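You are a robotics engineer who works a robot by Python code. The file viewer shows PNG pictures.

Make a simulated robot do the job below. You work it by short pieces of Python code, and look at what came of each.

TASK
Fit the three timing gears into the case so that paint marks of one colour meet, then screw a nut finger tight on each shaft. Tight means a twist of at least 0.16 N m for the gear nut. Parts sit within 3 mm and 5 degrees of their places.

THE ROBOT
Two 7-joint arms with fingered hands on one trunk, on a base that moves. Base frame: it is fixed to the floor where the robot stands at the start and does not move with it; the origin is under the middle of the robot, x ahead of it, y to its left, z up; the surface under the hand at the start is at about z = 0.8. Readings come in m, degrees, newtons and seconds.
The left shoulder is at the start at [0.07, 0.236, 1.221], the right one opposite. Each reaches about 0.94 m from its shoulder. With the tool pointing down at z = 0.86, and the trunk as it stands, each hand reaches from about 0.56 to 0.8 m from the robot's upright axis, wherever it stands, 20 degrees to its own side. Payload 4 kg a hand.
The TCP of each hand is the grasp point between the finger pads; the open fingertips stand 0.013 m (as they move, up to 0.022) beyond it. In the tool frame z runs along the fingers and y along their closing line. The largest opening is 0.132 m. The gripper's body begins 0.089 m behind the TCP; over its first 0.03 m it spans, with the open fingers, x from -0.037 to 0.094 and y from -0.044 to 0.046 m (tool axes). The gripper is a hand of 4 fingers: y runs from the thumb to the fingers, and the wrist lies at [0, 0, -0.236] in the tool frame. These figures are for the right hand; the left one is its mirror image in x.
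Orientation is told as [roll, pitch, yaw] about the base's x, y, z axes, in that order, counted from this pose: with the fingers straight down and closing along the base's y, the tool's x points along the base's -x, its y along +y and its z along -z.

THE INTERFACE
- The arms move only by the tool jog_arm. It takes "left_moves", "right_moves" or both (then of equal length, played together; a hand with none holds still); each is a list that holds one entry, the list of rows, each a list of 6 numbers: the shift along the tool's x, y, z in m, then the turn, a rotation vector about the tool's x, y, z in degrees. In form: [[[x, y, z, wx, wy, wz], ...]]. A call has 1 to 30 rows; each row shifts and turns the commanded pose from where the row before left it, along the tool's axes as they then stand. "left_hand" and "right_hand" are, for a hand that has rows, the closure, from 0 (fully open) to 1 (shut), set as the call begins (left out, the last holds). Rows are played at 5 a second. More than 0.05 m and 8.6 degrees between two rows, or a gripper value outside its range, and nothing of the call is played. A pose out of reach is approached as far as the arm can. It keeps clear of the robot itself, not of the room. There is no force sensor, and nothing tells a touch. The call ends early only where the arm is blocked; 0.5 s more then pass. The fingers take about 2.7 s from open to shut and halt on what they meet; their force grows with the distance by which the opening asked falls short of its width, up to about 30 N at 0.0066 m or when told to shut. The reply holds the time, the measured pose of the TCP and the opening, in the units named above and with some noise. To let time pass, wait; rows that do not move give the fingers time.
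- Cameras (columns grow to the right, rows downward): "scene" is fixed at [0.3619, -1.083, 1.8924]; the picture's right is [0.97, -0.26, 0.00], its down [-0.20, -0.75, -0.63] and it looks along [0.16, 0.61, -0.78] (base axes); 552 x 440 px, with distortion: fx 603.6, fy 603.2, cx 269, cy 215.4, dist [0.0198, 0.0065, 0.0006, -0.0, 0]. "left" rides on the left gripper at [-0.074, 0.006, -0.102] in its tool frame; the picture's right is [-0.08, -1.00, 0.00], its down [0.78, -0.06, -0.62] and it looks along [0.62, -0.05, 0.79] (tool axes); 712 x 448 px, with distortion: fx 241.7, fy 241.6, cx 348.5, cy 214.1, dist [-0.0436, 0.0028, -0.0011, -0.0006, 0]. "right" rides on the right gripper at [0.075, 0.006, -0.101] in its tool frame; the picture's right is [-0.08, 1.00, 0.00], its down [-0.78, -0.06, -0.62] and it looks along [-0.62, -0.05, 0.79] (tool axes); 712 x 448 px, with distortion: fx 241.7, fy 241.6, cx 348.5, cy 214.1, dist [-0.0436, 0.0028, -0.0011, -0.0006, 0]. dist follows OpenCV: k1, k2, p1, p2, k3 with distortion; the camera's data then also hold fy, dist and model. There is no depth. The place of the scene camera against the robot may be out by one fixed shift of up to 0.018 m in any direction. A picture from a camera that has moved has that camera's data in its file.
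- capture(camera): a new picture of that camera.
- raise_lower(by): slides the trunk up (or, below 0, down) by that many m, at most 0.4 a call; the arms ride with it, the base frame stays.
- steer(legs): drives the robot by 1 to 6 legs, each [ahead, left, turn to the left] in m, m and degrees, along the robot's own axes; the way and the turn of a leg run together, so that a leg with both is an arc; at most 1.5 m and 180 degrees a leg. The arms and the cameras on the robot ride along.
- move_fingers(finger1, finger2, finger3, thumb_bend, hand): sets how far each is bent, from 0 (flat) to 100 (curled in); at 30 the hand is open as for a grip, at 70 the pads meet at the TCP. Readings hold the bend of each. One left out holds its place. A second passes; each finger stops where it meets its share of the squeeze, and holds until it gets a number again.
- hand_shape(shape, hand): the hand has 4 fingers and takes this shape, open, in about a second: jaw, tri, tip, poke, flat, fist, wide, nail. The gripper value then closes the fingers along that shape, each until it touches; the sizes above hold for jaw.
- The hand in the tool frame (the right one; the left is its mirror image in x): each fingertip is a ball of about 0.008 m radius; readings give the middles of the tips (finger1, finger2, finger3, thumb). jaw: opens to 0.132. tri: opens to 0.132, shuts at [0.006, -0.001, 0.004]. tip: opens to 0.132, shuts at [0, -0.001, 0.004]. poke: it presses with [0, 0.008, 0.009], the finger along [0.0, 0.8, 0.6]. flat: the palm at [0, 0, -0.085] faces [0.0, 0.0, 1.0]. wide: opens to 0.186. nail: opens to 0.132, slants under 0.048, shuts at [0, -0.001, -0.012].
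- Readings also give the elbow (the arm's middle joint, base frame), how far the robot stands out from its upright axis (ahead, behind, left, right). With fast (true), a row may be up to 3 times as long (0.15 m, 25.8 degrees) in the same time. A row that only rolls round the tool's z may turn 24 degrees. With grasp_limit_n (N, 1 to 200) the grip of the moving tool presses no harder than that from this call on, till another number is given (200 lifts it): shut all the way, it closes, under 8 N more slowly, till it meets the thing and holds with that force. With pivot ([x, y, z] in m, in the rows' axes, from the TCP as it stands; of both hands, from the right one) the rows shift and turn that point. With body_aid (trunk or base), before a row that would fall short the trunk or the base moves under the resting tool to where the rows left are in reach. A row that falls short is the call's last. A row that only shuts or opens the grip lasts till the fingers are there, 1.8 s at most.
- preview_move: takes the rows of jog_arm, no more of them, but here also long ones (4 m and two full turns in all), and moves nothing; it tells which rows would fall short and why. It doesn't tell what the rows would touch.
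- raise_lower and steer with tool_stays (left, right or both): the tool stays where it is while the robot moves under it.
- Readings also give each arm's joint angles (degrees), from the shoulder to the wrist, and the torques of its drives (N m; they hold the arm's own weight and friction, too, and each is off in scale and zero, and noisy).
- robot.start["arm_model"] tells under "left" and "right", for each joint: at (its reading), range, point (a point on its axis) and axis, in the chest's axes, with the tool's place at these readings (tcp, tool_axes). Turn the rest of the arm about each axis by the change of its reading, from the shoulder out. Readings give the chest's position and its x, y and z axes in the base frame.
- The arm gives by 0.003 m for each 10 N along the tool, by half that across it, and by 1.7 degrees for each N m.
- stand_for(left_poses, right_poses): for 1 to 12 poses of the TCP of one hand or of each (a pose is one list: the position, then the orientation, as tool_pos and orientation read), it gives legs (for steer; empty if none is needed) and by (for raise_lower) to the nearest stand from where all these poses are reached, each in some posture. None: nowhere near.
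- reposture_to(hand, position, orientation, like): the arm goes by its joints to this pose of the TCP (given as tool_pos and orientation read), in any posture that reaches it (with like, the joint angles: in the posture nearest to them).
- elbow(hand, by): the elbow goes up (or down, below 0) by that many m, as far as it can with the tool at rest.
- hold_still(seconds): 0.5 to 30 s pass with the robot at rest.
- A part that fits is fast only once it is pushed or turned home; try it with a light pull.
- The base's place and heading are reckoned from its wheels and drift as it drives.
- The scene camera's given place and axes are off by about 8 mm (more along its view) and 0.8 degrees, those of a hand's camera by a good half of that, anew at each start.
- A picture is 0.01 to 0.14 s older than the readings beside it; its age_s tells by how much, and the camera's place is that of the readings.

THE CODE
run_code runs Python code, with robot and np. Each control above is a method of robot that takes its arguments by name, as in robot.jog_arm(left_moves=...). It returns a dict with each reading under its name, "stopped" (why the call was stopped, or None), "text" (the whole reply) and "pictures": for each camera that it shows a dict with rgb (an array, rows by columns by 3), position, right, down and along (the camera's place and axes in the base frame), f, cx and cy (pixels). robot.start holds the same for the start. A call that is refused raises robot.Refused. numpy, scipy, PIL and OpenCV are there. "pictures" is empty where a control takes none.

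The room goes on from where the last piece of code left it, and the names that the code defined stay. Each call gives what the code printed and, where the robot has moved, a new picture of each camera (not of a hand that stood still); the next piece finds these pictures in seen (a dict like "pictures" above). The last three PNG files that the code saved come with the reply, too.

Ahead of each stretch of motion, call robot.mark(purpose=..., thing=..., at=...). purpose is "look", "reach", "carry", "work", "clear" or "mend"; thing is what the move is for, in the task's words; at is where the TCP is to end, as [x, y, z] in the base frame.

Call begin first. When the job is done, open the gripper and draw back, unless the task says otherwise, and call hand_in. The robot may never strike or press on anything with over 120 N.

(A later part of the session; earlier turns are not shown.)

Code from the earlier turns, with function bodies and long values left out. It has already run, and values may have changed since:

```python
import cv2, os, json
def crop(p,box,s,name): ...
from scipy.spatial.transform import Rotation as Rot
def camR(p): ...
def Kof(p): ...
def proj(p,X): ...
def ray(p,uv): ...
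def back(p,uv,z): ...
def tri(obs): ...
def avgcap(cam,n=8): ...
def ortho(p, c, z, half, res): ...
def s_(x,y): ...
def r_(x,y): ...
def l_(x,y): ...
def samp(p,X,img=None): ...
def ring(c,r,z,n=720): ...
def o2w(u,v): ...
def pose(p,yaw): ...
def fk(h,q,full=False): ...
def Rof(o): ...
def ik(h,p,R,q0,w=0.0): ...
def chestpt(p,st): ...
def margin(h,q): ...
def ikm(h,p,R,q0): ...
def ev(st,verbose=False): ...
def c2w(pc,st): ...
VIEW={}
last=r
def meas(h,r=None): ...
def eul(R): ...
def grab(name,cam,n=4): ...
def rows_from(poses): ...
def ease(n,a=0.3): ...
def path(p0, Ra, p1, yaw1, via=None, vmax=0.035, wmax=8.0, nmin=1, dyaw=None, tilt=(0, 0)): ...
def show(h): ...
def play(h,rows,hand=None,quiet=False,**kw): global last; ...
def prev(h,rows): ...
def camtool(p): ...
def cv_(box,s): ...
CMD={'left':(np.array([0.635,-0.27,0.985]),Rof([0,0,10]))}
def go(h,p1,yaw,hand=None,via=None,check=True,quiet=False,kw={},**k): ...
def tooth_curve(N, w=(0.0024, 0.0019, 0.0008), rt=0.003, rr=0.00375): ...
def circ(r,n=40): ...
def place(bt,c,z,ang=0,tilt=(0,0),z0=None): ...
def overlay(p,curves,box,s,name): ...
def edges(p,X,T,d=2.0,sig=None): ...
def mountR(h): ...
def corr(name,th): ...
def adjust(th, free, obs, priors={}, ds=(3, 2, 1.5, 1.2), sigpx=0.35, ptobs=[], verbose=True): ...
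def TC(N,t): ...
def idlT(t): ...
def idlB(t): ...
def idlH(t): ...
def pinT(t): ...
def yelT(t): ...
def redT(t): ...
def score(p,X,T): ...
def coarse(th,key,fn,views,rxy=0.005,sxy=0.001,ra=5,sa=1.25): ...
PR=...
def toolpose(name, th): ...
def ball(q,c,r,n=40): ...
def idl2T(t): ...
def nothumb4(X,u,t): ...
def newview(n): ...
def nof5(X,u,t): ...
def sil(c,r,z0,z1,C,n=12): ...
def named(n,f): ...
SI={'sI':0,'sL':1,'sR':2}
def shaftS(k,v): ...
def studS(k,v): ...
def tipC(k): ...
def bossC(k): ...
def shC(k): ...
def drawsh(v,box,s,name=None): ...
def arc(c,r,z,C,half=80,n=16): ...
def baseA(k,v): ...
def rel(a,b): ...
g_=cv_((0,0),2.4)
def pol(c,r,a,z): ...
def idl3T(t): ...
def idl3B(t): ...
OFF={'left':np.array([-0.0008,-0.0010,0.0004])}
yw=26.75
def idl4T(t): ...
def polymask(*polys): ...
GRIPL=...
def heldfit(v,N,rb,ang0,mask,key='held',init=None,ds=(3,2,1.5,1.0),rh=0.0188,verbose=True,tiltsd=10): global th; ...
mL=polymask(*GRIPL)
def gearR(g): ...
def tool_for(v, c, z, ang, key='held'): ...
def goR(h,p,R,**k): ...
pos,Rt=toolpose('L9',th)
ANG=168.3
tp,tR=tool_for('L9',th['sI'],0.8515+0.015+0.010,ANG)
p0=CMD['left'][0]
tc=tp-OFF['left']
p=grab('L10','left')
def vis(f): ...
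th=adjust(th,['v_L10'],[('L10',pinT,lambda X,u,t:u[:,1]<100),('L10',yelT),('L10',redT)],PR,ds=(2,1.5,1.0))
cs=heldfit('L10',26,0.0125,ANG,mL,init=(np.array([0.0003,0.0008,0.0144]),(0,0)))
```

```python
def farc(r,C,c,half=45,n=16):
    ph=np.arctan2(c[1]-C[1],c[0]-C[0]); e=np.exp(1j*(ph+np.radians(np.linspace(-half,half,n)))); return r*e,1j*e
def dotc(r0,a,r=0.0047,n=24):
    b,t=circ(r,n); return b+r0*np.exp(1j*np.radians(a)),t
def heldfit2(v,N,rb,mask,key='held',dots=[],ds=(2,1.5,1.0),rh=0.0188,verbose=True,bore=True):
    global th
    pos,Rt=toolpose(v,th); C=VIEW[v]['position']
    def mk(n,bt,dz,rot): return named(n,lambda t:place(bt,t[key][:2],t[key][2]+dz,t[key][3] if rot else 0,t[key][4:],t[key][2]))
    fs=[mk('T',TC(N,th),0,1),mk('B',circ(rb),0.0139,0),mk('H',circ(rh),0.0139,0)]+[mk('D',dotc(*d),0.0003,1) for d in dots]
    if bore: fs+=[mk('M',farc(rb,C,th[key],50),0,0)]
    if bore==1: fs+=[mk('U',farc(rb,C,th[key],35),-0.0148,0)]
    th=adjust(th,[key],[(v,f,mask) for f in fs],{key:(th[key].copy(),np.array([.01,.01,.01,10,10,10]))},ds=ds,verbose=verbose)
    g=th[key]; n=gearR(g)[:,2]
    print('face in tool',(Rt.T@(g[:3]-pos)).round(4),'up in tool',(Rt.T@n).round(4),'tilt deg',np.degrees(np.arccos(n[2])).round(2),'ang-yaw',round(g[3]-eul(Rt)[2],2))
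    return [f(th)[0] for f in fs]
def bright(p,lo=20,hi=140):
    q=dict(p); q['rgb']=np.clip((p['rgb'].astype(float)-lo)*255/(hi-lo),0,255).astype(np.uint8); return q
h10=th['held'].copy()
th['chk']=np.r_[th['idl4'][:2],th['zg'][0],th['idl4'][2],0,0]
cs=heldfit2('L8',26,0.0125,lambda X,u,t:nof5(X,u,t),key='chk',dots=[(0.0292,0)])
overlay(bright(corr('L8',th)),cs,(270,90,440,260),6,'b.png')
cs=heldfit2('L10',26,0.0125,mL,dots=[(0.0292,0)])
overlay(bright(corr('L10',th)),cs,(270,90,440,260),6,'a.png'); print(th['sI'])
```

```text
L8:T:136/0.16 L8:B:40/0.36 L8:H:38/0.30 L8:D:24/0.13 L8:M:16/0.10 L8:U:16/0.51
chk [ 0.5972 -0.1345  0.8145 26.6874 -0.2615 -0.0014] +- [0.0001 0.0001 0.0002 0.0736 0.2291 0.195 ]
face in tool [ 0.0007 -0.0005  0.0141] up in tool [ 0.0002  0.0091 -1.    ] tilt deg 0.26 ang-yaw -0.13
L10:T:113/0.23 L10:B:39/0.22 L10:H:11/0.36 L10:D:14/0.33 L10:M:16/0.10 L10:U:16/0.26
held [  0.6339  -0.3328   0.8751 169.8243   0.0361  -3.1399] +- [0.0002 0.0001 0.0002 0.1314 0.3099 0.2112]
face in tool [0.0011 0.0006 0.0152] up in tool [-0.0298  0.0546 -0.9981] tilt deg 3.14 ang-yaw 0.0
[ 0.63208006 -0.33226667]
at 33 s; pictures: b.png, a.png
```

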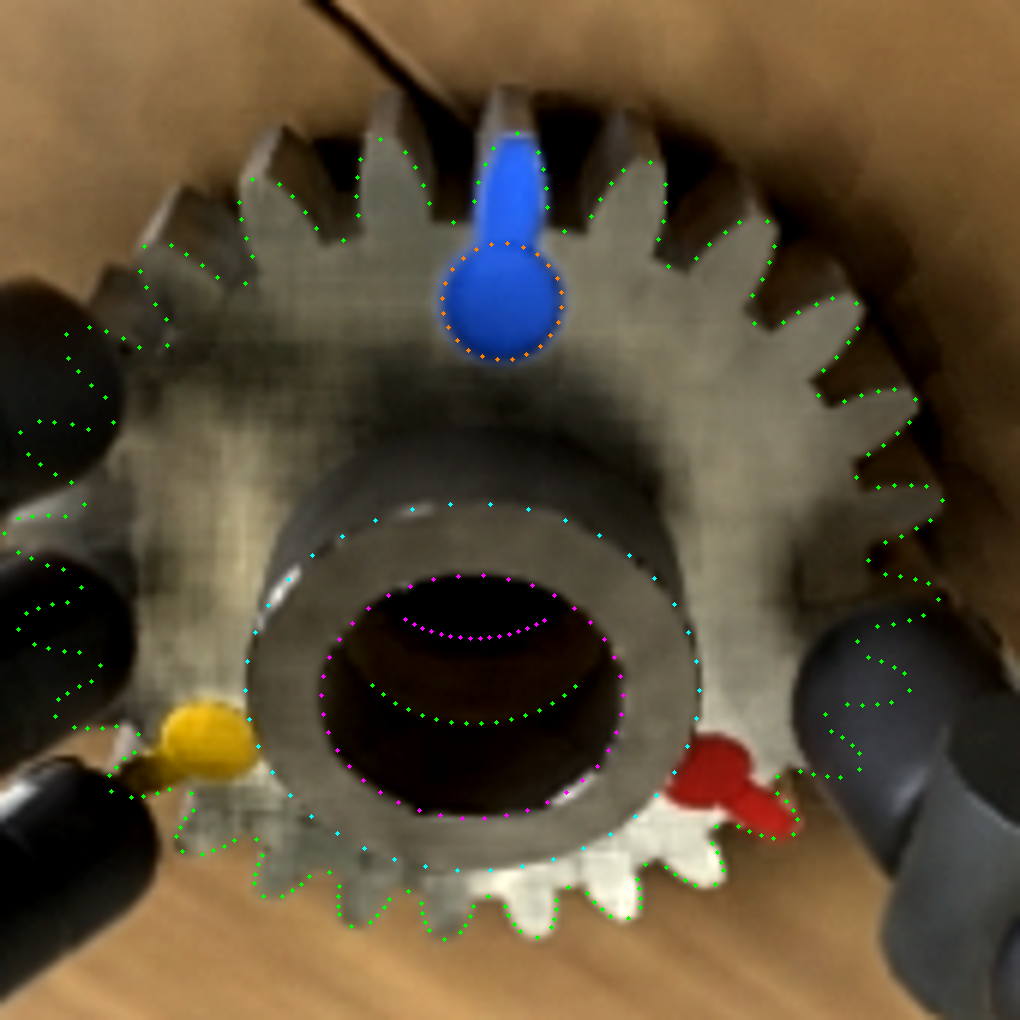

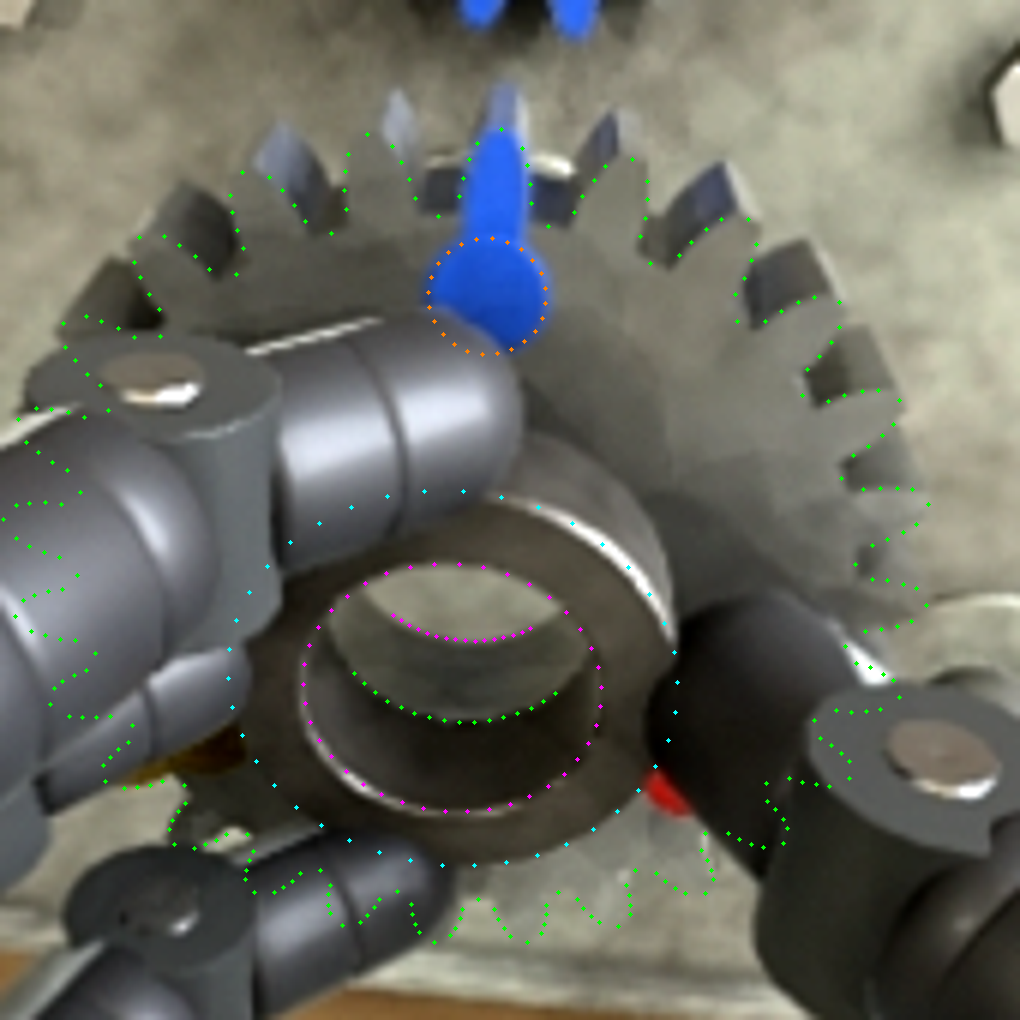

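```python
cs=heldfit2('L10',26,0.0125,mL,dots=[(0.0292,0)],bore=2)
def cmd_for(h,v,tp,tR):
    pos,Rt=toolpose(v,th); D=tR@Rt.T
    return CMD[h][0]+(tp-pos),D@CMD[h][1]
tp,tR=tool_for('L10',th['sI'],0.8580,ANG); cp,cR=cmd_for('left','L10',tp,tR); print(cp,eul(cR))
goR('left',cp,cR,via=[cp+[0,0,0.012]],vmax=0.007)
p=grab('L11','left'); newview('L11')
stat=lambda v:[(v,pinT,lambda X,u,t:u[:,1]<100),(v,yelT),(v,redT)]
th=adjust(th,['v_L11'],stat('L11'),PR,ds=(2,1.5,1.0))
th['held']=np.r_[th['sI'],0.8580,ANG,0,0]
cs=heldfit2('L11',26,0.0125,mL,dots=[(0.0292,0)],bore=0,ds=(3,2,1.5,1))
overlay(bright(corr('L11',th)),cs+[pinT(th)[0]],(250,20,470,270),5,'a.png')
```

```text
L10:T:112/0.22 L10:B:39/0.27 L10:H:11/0.39 L10:D:14/0.35 L10:M:16/0.23
held [  0.6337  -0.3327   0.8752 169.8372   0.2109  -2.642 ] +- [0.0002 0.0001 0.0002 0.1359 0.3229 0.278 ]
face in tool [0.0009 0.0006 0.0151] up in tool [-0.0207  0.0561 -0.9982] tilt deg 2.65 ang-yaw 0.01
[ 0.6315649  -0.32917529  0.87324432] [  3.41947254  -1.11266745 168.40339034]
t=34.5 stop=None pos=[0.6325, -0.3298, 0.8741] ori=[3.2, -1.2, 168.4] w=0.0215 bend=[71.0, 59.0, 71.0, 60.0]
   q=[99.7, 12.0, -108.8, 92.5, -69.6, 10.2, 82.4] tau=[22.76, 0.76, 8.7, -1.45, 0.44, -0.17, 0.3]
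   tips=[[-0.023, 0.0062, 0.0045], [-0.0001, 0.0244, 0.0068], [0.0231, 0.0065, 0.0035], [0.0002, -0.0238, 0.003]] chest=[0.1342, -0.2194, 1.2185]
rows 4
L11:pinT:113/0.30 L11:yelT:359/0.11 L11:redT:354/0.10
v_L11 [ 0.0008 -0.0001 -0.0011 -0.0001  0.0526  0.0643] +- [0.0001 0.0001 0.0001 0.0108 0.0322 0.009 ]
L11:T:101/0.20 L11:B:38/0.31 L11:H:11/0.46 L11:D:15/0.38
held [  0.6321  -0.3321   0.8586 168.4657   0.0042   0.2523] +- [0.0002 0.0001 0.0002 0.1643 0.3673 0.4194]
face in tool [0.0009 0.0006 0.0151] up in tool [-0.0173  0.0551 -0.9983] tilt deg 0.25 ang-yaw 0.07
at 35 s; pictures: scene, left, a.png
```

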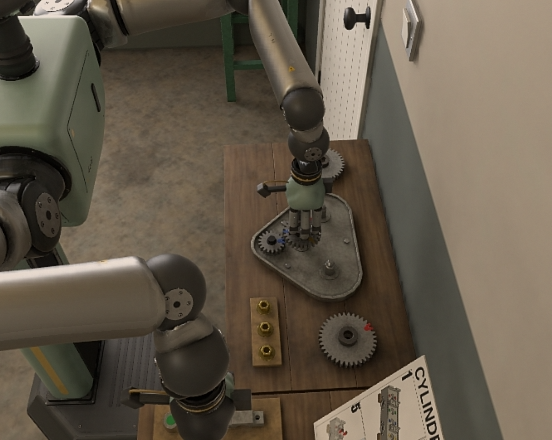

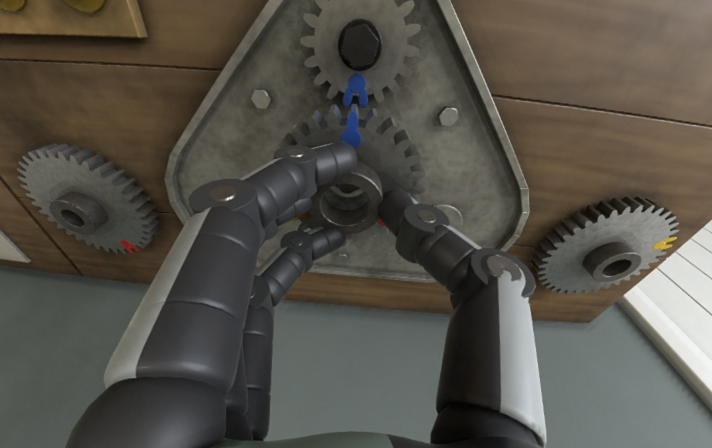

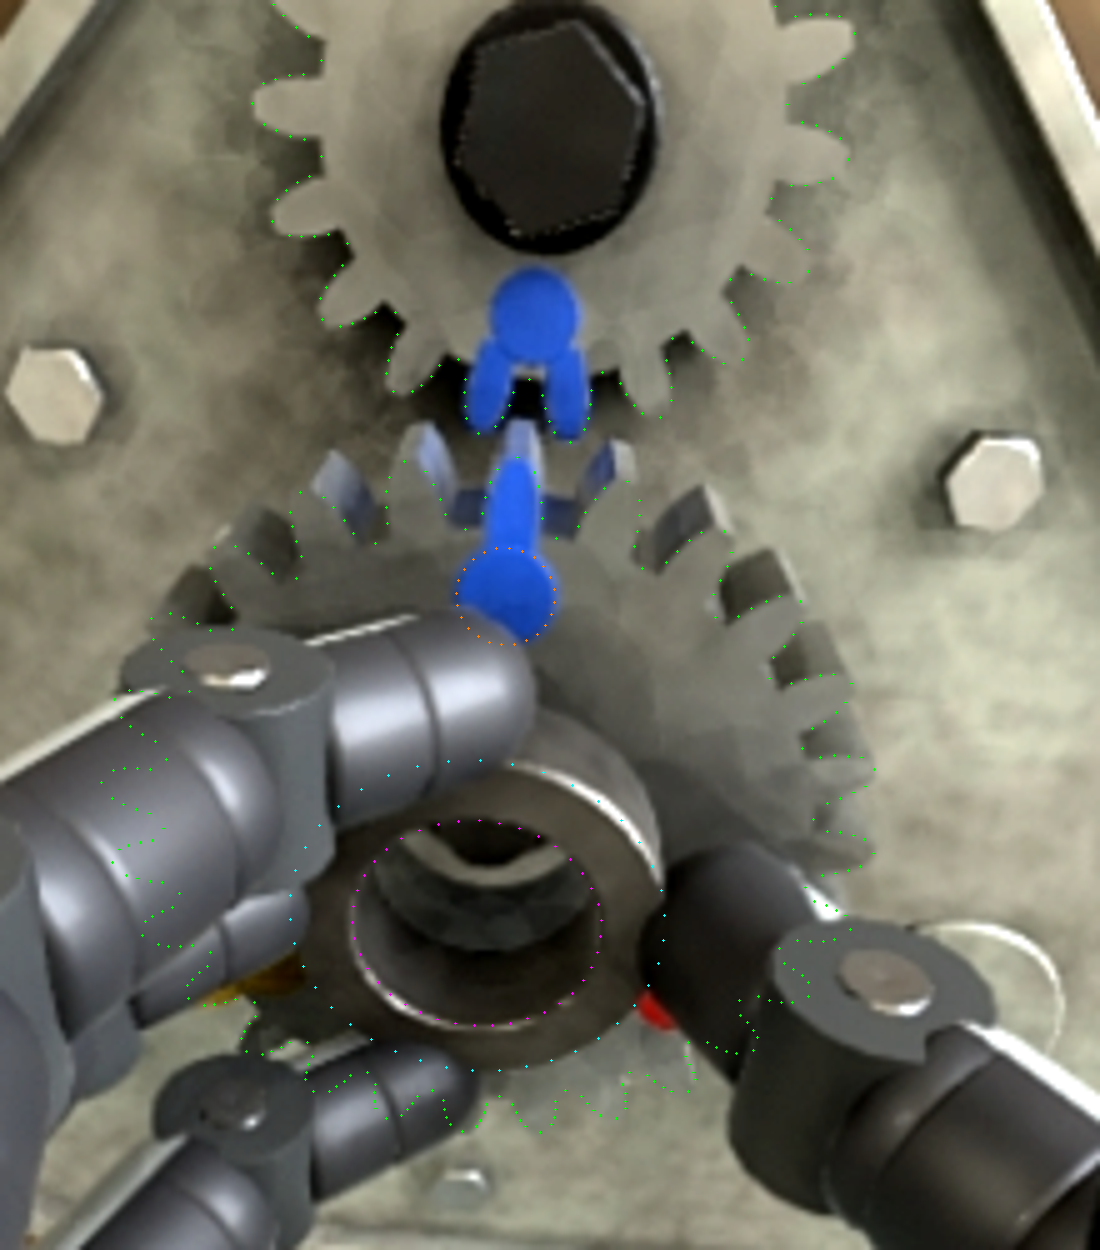

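```python
def lower(h,steps,zref,tol=0.0022,vmax=0.004):
    # zref: measured tool z now; stop if the hand lags behind
    z=zref
    for d in steps:
        p,R=CMD[h]; goR(h,p-[0,0,d],R,vmax=vmax,quiet=True,check=False); z-=d
        zm=last[h+'_tool_pos'][2]; print('want',round(z,4),'is',zm,last[h+'_orientation'],last[h+'_joint torques'],last['stopped'])
        if zm-z>tol or last['stopped']: print('HELD UP'); return False
    return True
pos,Rt=toolpose('L11',th); print(pos)
ok=lower('left',[0.010,0.012,0.0097],pos[2]+0.0004)
p=grab('L12','left'); newview('L12')
th=adjust(th,['v_L12'],stat('L12'),PR,ds=(2,1.5,1.0))
pos2,_=toolpose('L12',th)
th['held']=np.r_[th['sI'],th['held'][2]+pos2[2]-pos[2],ANG,0,0]
cs=heldfit2('L12',26,0.0125,mL,dots=[(0.0292,0)],bore=0,ds=(3,2,1.5,1))
overlay(bright(corr('L12',th)),cs+[pinT(th)[0]],(250,20,470,270),5,'a.png')
```

```text
[ 0.63188417 -0.33053824  0.87365051]
rows 4
want 0.8641 is 0.8642 [3.2, -1.2, 168.4] [23.23, 0.37, 8.73, -1.5, 0.42, -0.1, 0.25] None
rows 4
want 0.8521 is 0.8518 [3.2, -1.1, 168.4] [21.35, 0.25, 8.18, -0.15, 0.23, 0.54, 0.23] None
rows 4
want 0.8424 is 0.8426 [3.3, -1.1, 168.5] [21.61, -0.29, 8.1, 0.06, 0.19, 0.52, 0.23] None
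L12:pinT:47/0.28 L12:yelT:308/0.15 L12:redT:121/0.41
v_L12 [-0.     -0.0009  0.0001  0.2063 -0.0924 -0.0518] +- [0.0001 0.0001 0.0001 0.0153 0.0386 0.0162]
L12:T:108/0.15 L12:B:37/0.55 L12:H:10/0.45 L12:D:16/0.19
held [  0.6324  -0.3318   0.8268 168.191   -0.2861  -0.0729] +- [0.0001 0.0001 0.0002 0.1555 0.3679 0.2587]
face in tool [0.0007 0.0008 0.0145] up in tool [-0.0212  0.0483 -0.9986] tilt deg 0.3 ang-yaw -0.26
at 38 s; pictures: scene, left, a.png
```

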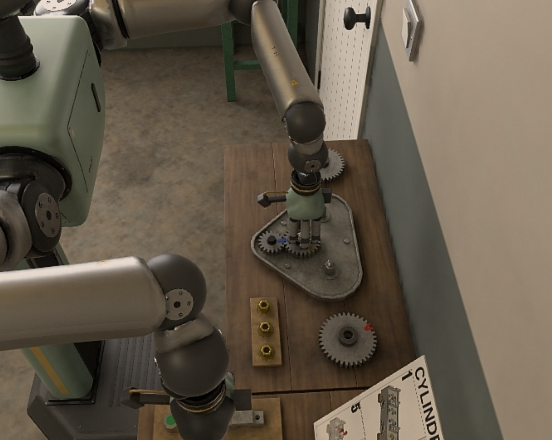

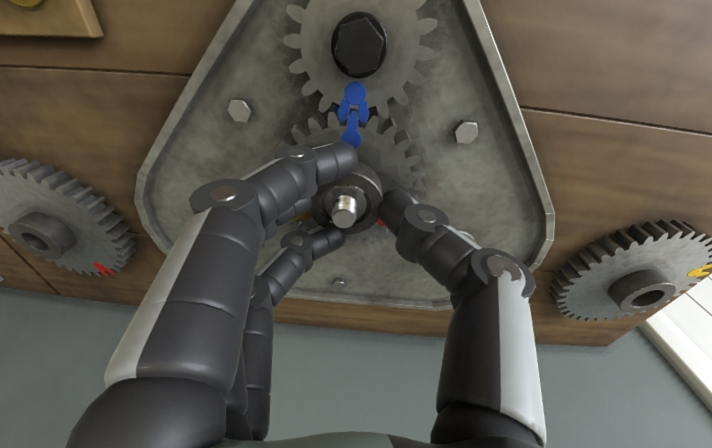

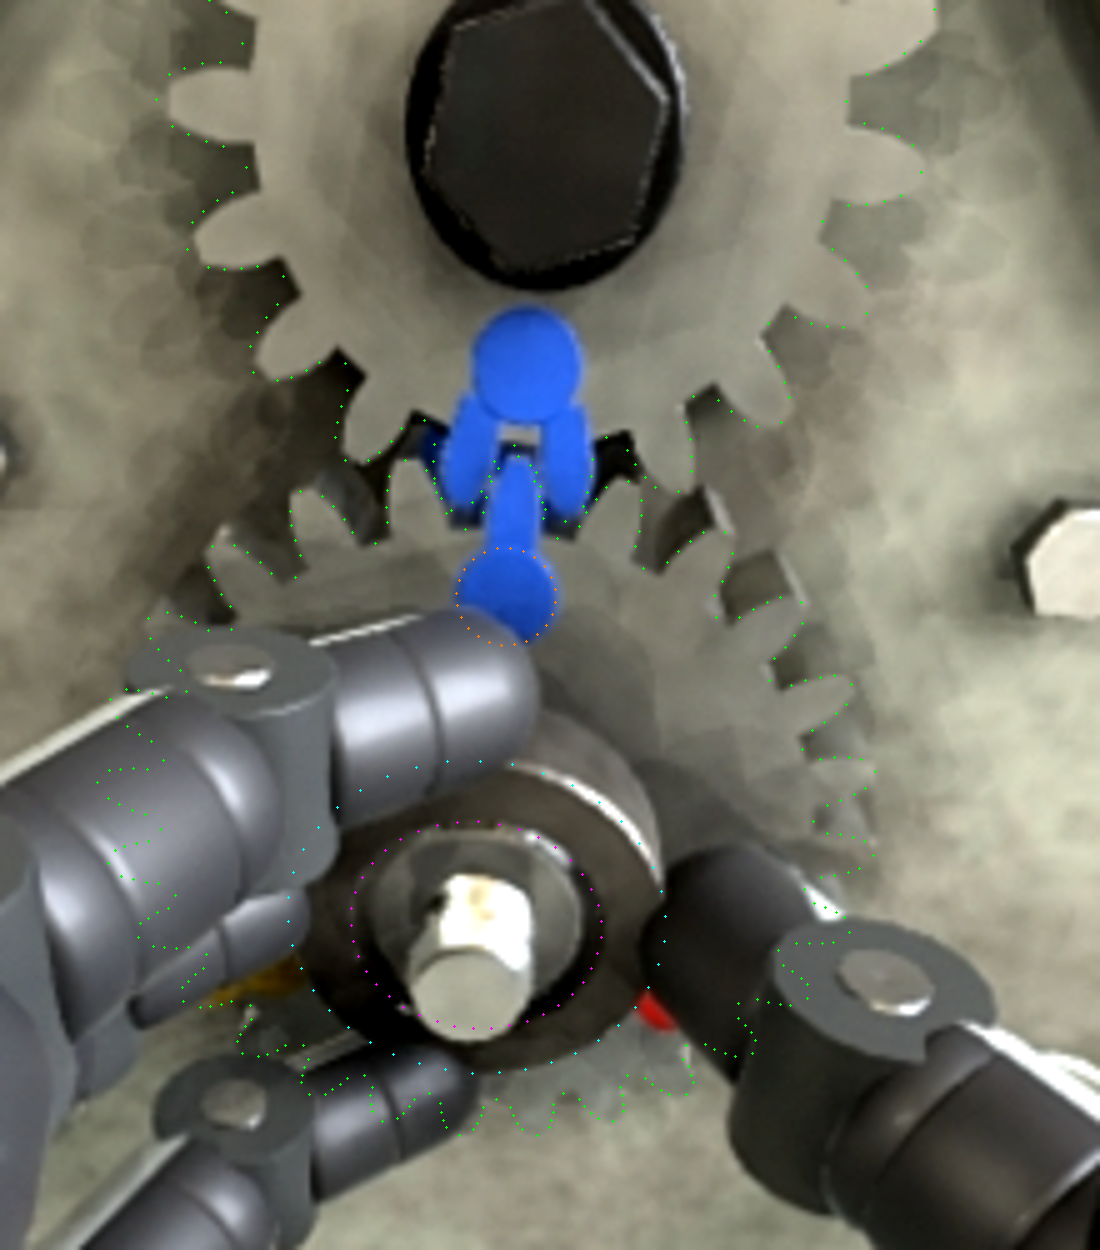

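```python
q=corr('L7',th)
for nm,uv in [('yel',g_(1497,516)),('red',g_(318,558))]:
    X=back(q,uv,th['zg'][0])[0]; d=X[:2]-th[nm][:2]; print(nm,np.linalg.norm(d),np.degrees(np.arctan2(d[1],d[0])),th[nm][2])
robot.mark(purpose='clear',thing='idler timing gear',at=[0.632,-0.331,0.88])
play('left',[[0]*6],hand=0.58)
def tilted(yaw,ux=0.0,uy=0.045):
    # tool orientation with the world's up at (ux,uy,-1) in the tool
    u=np.array([ux,uy,-1.]); u/=np.linalg.norm(u); ax=np.cross(u,[0,0,-1.]); s=np.linalg.norm(ax)
    return Rof([0,0,yaw])@(Rot.from_rotvec(ax/s*np.arcsin(s)).as_matrix() if s>0 else np.eye(3))
Ry=tilted(103.3); print(Ry.T@[0,0,1],eul(Ry))
tg=np.r_[th['yel'][:2],0.8283]; p0=CMD['left'][0]; tc=tg-OFF['left']+[0,0,0.045]
robot.mark(purpose='reach',thing='timing gear with the yellow mark',at=[float(x) for x in tg])
goR('left',tc,Ry,via=[p0+[0,0,0.07],p0+[0.01,0.02,0.08],tc+[0,0,0.04]])
p=grab('L13','left'); newview('L13')
```

```text
yel 0.04561858377279576 101.74468677663995 98.34432771308197
red 0.04544003618617145 13.846020164566605 18.352831055194095
t=39.5 stop=None pos=[0.6309, -0.33, 0.8434] ori=[3.3, -1.2, 168.4] w=0.0593 bend=[53.0, 51.0, 53.0, 52.0]
   q=[96.5, 11.4, -110.3, 90.8, -67.7, 7.6, 81.4] tau=[20.62, 0.73, 6.86, -0.7, 0.25, -0.16, 0.3]
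   tips=[[-0.0226, 0.0363, 0.0044], [-0.0002, 0.0395, 0.006], [0.0229, 0.0359, 0.0047], [-0.0009, -0.0399, 0.0044]] chest=[0.1336, -0.2192, 1.2186]
[ 0.          0.04495451 -0.99898904] [  2.57657183   0.         103.3       ]
t=42.4 stop=None pos=[0.7467, -0.1112, 0.874] ori=[2.5, 0.1, 103.1] w=0.0559 bend=[53.0, 53.0, 53.0, 53.0]
   q=[108.2, 33.1, -126.8, 88.6, -63.8, 18.1, -9.4] tau=[21.33, -1.23, 6.36, -2.11, 0.05, -0.19, 0.29]
   tips=[[-0.0226, 0.0363, 0.0044], [0.0005, 0.0361, 0.0053], [0.0229, 0.0359, 0.0047], [-0.0001, -0.0373, 0.0034]] chest=[0.1352, -0.2193, 1.2228]
rows 12
at 42 s; pictures: scene, left
```

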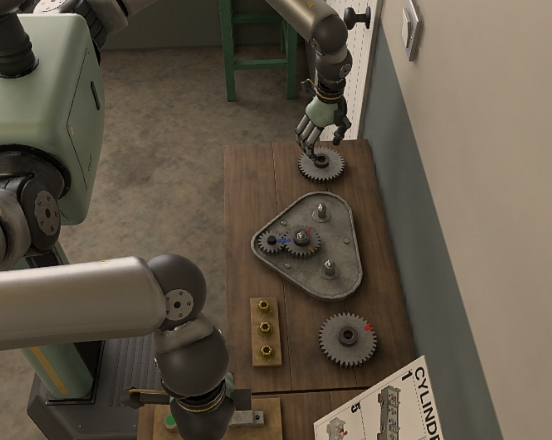

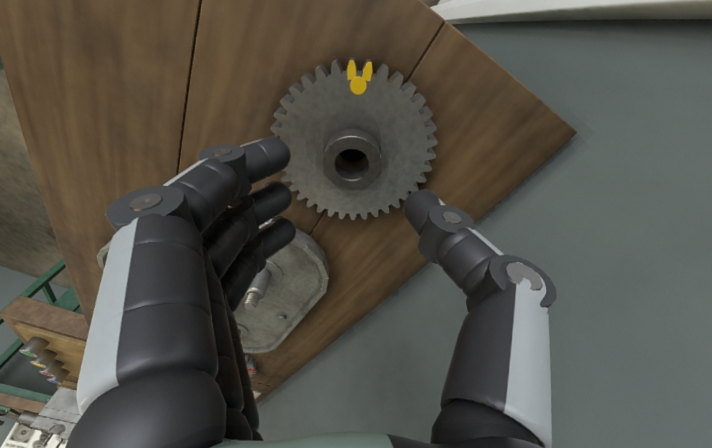

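```python
th['rY']=np.array([0.011,0.0188])
def yelB(t): g=t['yel']; return place(circ(t['rY'][0]),g[:2],t['zg'][0]+t['hub'][0])
def yelH(t): g=t['yel']; return place(circ(t['rY'][1]),g[:2],t['zg'][0]+t['hub'][0])
OPENL=[[(200,165),(272,133),(294,150),(292,175),(298,240),(240,300),(200,300)],[(402,200),(415,187),(440,190),(520,260),(420,280)]]
mO=polymask(*OPENL)
th=adjust(th,['v_L13','rY'],[('L13',yelT,mO),('L13',yelB),('L13',yelH)],PR,ds=(3,2,1.5,1.0))
overlay(bright(corr('L13',th)),[yelT(th)[0],yelB(th)[0],yelH(th)[0]],(250,40,470,240),5,'a.png')
pos,Rt=toolpose('L13',th); print(pos,eul(Rt),pos-CMD['left'][0])
```

```text
L13:yelT:286/0.11 L13:yelB:38/0.20 L13:yelH:37/0.30
v_L13 [ 0.0003 -0.0003 -0.0005  0.0294 -0.015   0.0289] +- [0.0002 0.0002 0.0002 0.0725 0.0745 0.0349]
rY [0.011  0.0186] +- [0.0001 0.0001]
[ 0.74783468 -0.11168431  0.87395858] [  2.42271447   0.19238206 103.11850064] [-0.00117667 -0.00110219  0.00105858]
at 42 s; pictures: a.png
```

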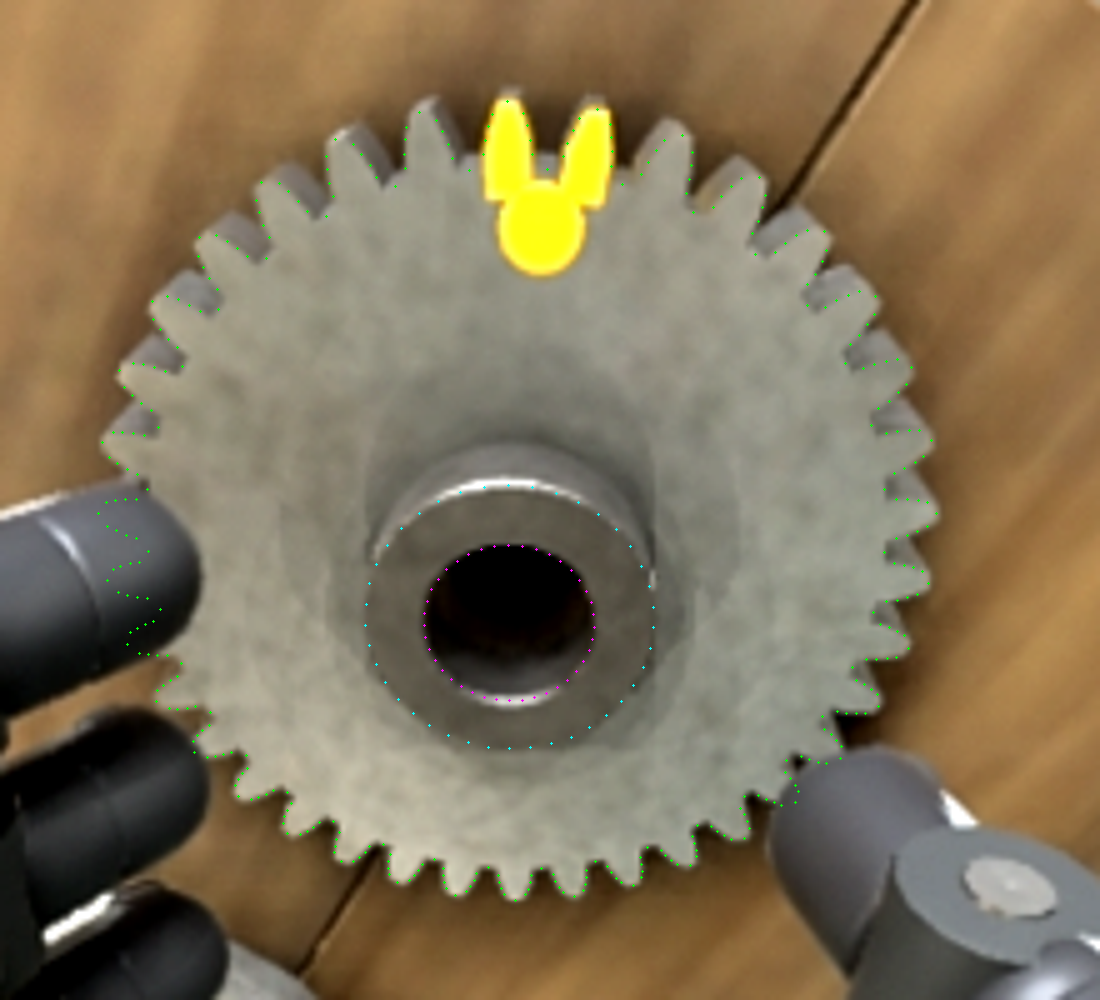

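```python
tp=np.r_[th['yel'][:2],0.8284]+Ry@[0,0.0005,0]
cp,cR=cmd_for('left','L13',tp,Ry)
goR('left',cp,cR,vmax=0.014,nmin=5)
p=grab('L14','left'); newview('L14')
th=adjust(th,['v_L14'],[('L14',yelT,mO),('L14',yelB),('L14',yelH)],PR,ds=(3,2,1.5,1.0))
pos,Rt=toolpose('L14',th); ft=Rt.T@(np.r_[th['yel'][:2],th['zg'][0]]-pos); print(pos,ft)
overlay(bright(corr('L14',th)),[yelT(th)[0],yelB(th)[0],yelH(th)[0]],(230,50,490,270),4,'a.png')
uvb=proj(corr('L14',th),[[*th['yel'][:2],0.8287]])[0]; 
X=pol(th['yel'],0.0445,103.3,0.815); u=proj(corr('L14',th),X)[0].round().astype(int); col=p['rgb'][u[1],u[0]].astype(int); print(col)
if col[0]-col[2]>60 and np.abs(th['v_L14'][:3]).max()<0.002:
    play('left',[[0]*6]*4,hand=1.0)
    robot.mark(purpose='carry',thing='timing gear with the yellow mark',at=[0.668,-0.417,0.841])
    goR('left',CMD['left'][0]+[0,0,0.022],CMD['left'][1],vmax=0.007)
    p=grab('L15','left'); newview('L15'); crop(p,(230,50,490,270),4,'b.png')
```

```text
t=43.9 stop=None pos=[0.7487, -0.1111, 0.8294] ori=[2.4, 0.0, 103.3] w=0.0557 bend=[53.0, 53.0, 53.0, 53.0]
   q=[101.4, 32.8, -124.5, 85.2, -62.9, 14.1, -11.2] tau=[20.79, -0.8, 5.71, -1.12, 0.17, -0.04, 0.3]
   tips=[[-0.0226, 0.0363, 0.0044], [0.0005, 0.0361, 0.0053], [0.0229, 0.0359, 0.0047], [-0.0001, -0.0373, 0.0034]] chest=[0.1358, -0.219, 1.2212]
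rows 5
L14:yelT:229/0.12 L14:yelB:39/0.48 L14:yelH:38/0.23
v_L14 [ 0.0003  0.0005 -0.0001  0.0343 -0.0436 -0.0256] +- [0.0002 0.0001 0.0001 0.0649 0.0736 0.0336]
[ 0.74928403 -0.11125329  0.82951204] [0.00008008 0.00049982 0.01469725]
[186 154  25]
t=46.0 stop=None pos=[0.7482, -0.1107, 0.8299] ori=[2.9, -0.2, 103.3] w=0.0257 bend=[68.0, 59.0, 68.0, 58.0]
   q=[101.4, 32.5, -124.5, 84.9, -63.2, 14.7, -11.3] tau=[20.86, -1.34, 5.97, -2.07, 0.16, -0.29, 0.25]
   tips=[[-0.0232, 0.0121, 0.0058], [0.0002, 0.0266, 0.0057], [0.0236, 0.01, 0.0054], [0.0003, -0.0287, 0.002]] chest=[0.1358, -0.219, 1.2212]
t=47.3 stop=None pos=[0.7483, -0.1104, 0.8509] ori=[2.9, -0.2, 103.3] w=0.0212 bend=[71.0, 60.0, 70.0, 60.0]
   q=[103.6, 33.3, -123.6, 86.3, -65.3, 15.6, -11.1] tau=[26.45, -1.46, 8.73, -2.89, -0.04, 0.07, 0.22]
   tips=[[-0.0232, 0.0058, 0.0043], [-0.0005, 0.0251, 0.0064], [0.0229, 0.0069, 0.0042], [-0.0004, -0.0243, 0.0024]] chest=[0.1357, -0.2188, 1.2206]
rows 5
at 47 s; pictures: scene, left, a.png, b.png
```

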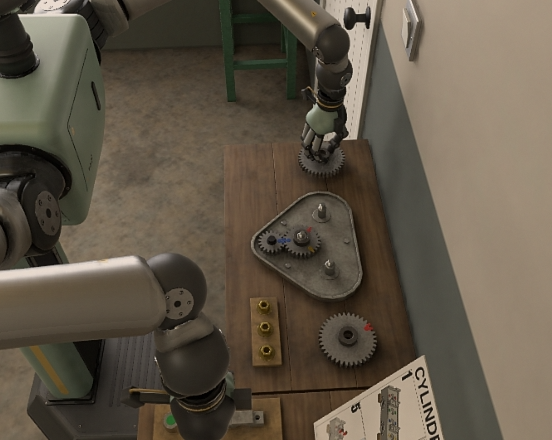

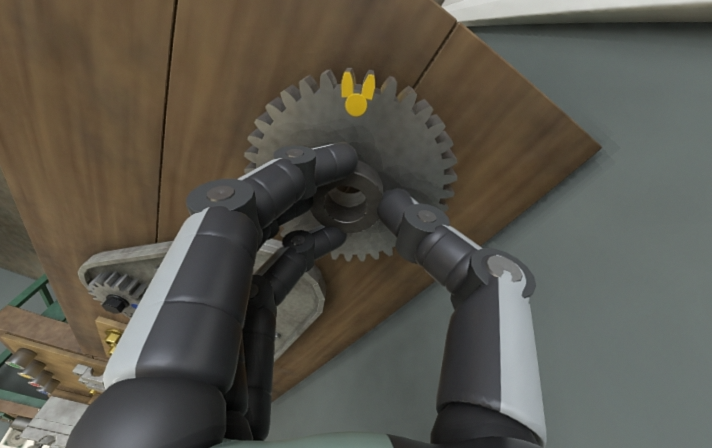

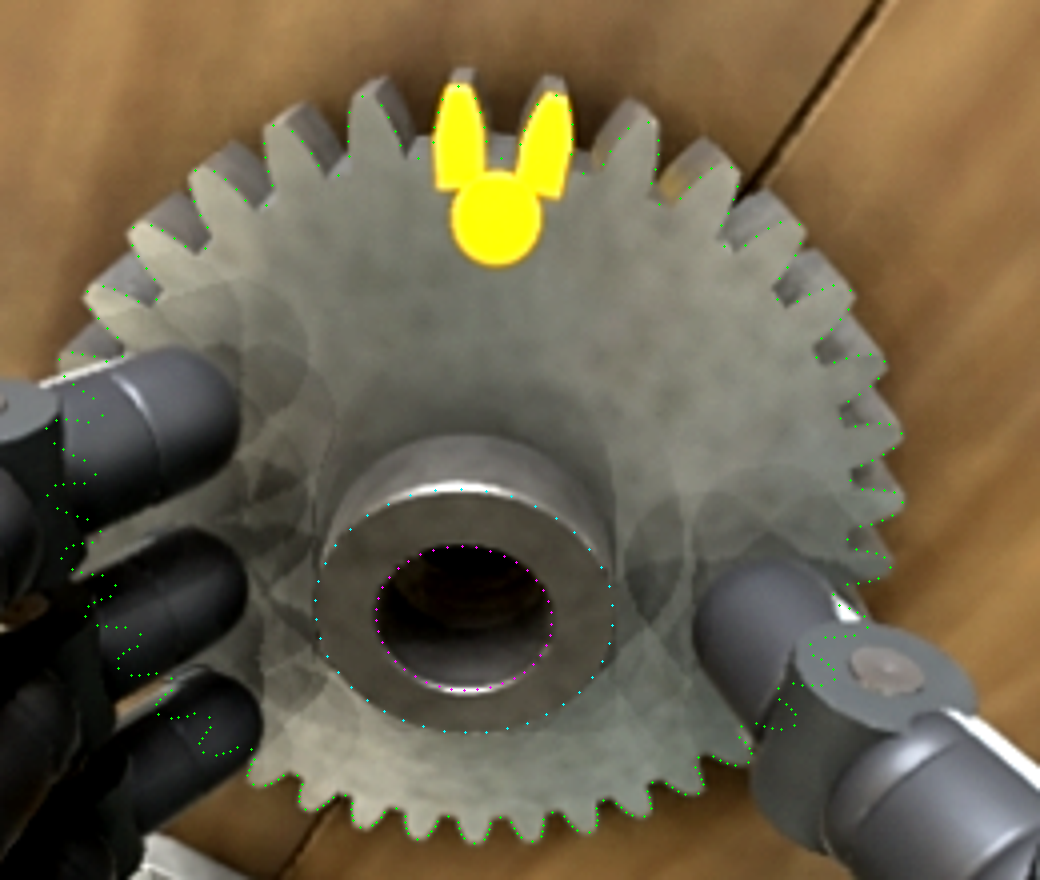

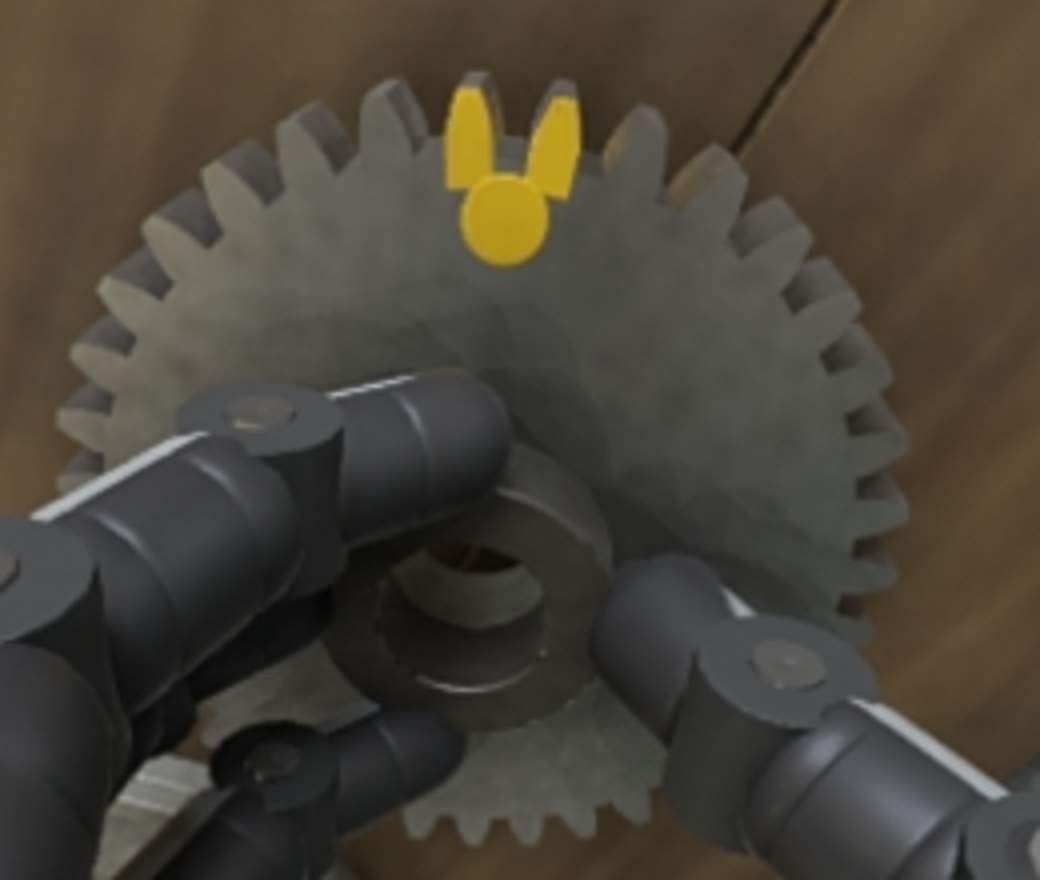

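```python
cs=heldfit('L15',36,0.011,103.3+5,mL,init=(np.array([0,0.0005,0.0150]),(0,0)))
cs=heldfit2('L15',36,0.011,mL,dots=[(0.0442,-5)],bore=2)
overlay(bright(corr('L15',th)),cs,(230,50,490,270),4,'b.png')
ANG=113.0+5
tp,tR=tool_for('L15',th['sR'],0.8515+0.015+0.010,ANG); cp,cR=cmd_for('left','L15',tp,tR); print(cp,eul(cR))
p0=CMD['left'][0]; via=[p0+[0,0,0.06],p0+[-0.015,-0.06,0.075],cp+[0.01,0.04,0.035]]
P_=path(p0,CMD['left'][1],cp,eul(cR)[2],via=via,vmax=0.028)
for pp,_ in P_: print(pp.round(3),[round(float(np.linalg.norm(pp[:2]-th[k])),3) for k in SI],round(pp[2]-0.031-0.8515,3))
```

```text
L15:T:204/0.13 L15:B:36/0.40 L15:H:11/0.26
held [  0.7467  -0.1117   0.8357 107.7126   0.3048  -1.534 ] +- [0.     0.0001 0.0001 0.0475 0.1179 0.1343]
face in tool [0.0002 0.0001 0.0151] up in tool [-0.0056  0.0781 -0.9969] tilt deg 1.56 ang-yaw 4.43
L15:T:204/0.14 L15:B:36/0.39 L15:H:11/0.24 L15:D:24/0.21 L15:M:16/0.15
held [  0.7467  -0.1117   0.8358 107.7259   0.3261  -1.5832] +- [0.     0.0001 0.0001 0.0459 0.1143 0.1288]
face in tool [0.0002 0.0001 0.0151] up in tool [-0.0054  0.079  -0.9969] tilt deg 1.62 ang-yaw 4.45
[ 0.67097637 -0.4160019   0.89007653] [  4.34542279  -0.24470945 113.74893473]
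[ 0.749 -0.111  0.849] [0.251, 0.165, 0.317] -0.033
[ 0.749 -0.111  0.855] [0.25, 0.164, 0.317] -0.027
[ 0.748 -0.113  0.866] [0.248, 0.162, 0.315] -0.016
[ 0.746 -0.12   0.88 ] [0.241, 0.155, 0.307] -0.002
[ 0.742 -0.136  0.894] [0.225, 0.138, 0.291] 0.011
[ 0.736 -0.16   0.904] [0.201, 0.114, 0.266] 0.021
[ 0.73  -0.186  0.91 ] [0.176, 0.088, 0.24] 0.027
[ 0.723 -0.211  0.913] [0.151, 0.061, 0.213] 0.031
[ 0.717 -0.237  0.915] [0.127, 0.035, 0.187] 0.033
[ 0.71  -0.263  0.916] [0.104, 0.012, 0.16] 0.033
[ 0.703 -0.289  0.916] [0.083, 0.022, 0.133] 0.033
[ 0.697 -0.315  0.914] [0.067, 0.047, 0.106] 0.032
[ 0.69  -0.341  0.912] [0.059, 0.074, 0.08] 0.029
[ 0.684 -0.366  0.908] [0.062, 0.1, 0.053] 0.025
[ 0.678 -0.387  0.903] [0.071, 0.121, 0.032] 0.021
[ 0.675 -0.402  0.898] [0.081, 0.136, 0.017] 0.016
[ 0.672 -0.411  0.893] [0.089, 0.146, 0.007] 0.011
[ 0.671 -0.416  0.89 ] [0.092, 0.151, 0.003] 0.008
at 47 s; pictures: b.png
```

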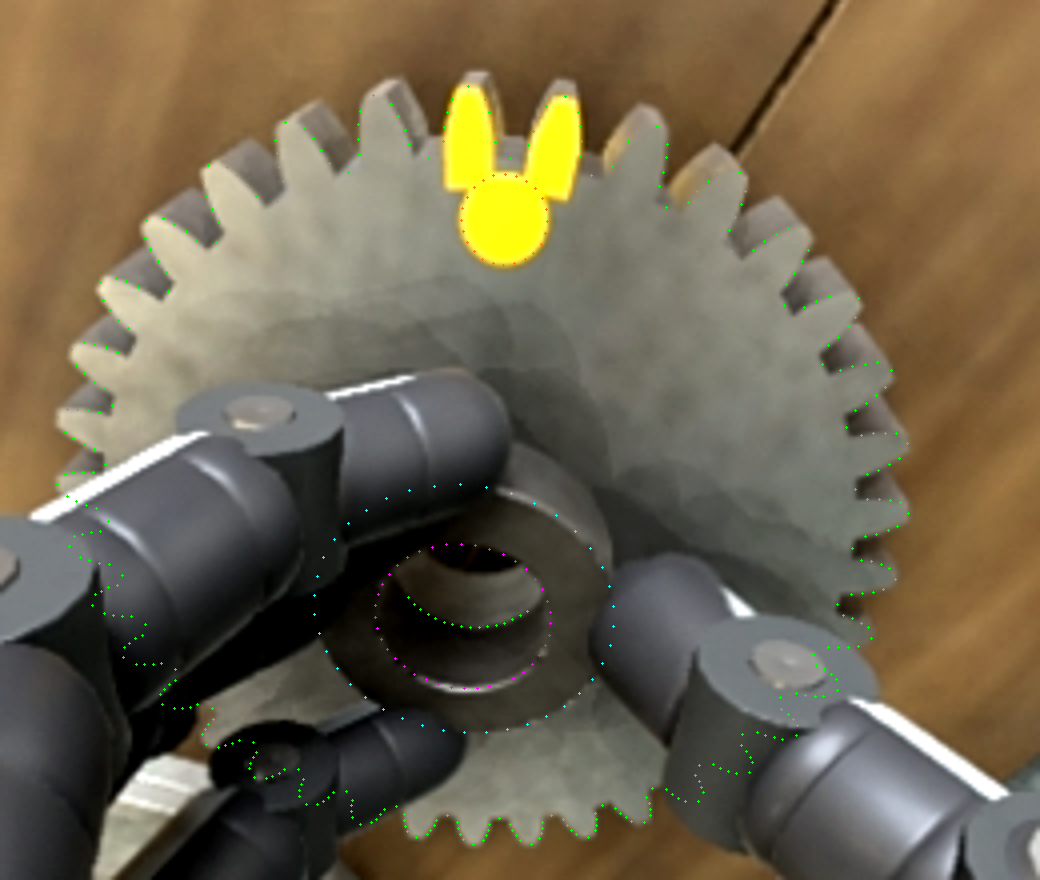

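```python
goR('left',cp,cR,via=via,vmax=0.028)
p=grab('L16','left'); newview('L16')
th['idlS']=np.r_[th['sI'],168.2]
def idlST(t): g=t['idlS']; return place(TC(26,t),g[:2],t['zp'][0],g[2])
overlay(bright(corr('L16',th)),[idlST(th)[0],pinT(th)[0],redT(th)[0]]+[shaftS('sL','L16')(th)[0],baseA('sL','L16')(th)[0]],(100,0,600,280),3,'a.png')
```

```text
t=51.2 stop=None pos=[0.6717, -0.4146, 0.8916] ori=[4.3, -0.2, 113.7] w=0.02 bend=[72.0, 59.0, 71.0, 61.0]
   q=[101.4, -7.1, -114.8, 62.7, -70.1, 25.7, 18.2] tau=[27.56, 3.02, 7.8, -3.91, 0.31, -0.02, 0.26]
   tips=[[-0.023, 0.0015, 0.004], [-0.0005, 0.0251, 0.0064], [0.0229, 0.0069, 0.0042], [0.0, -0.0226, 0.0019]] chest=[0.1369, -0.2205, 1.2187]
rows 17
at 51 s; pictures: scene, left, a.png
```

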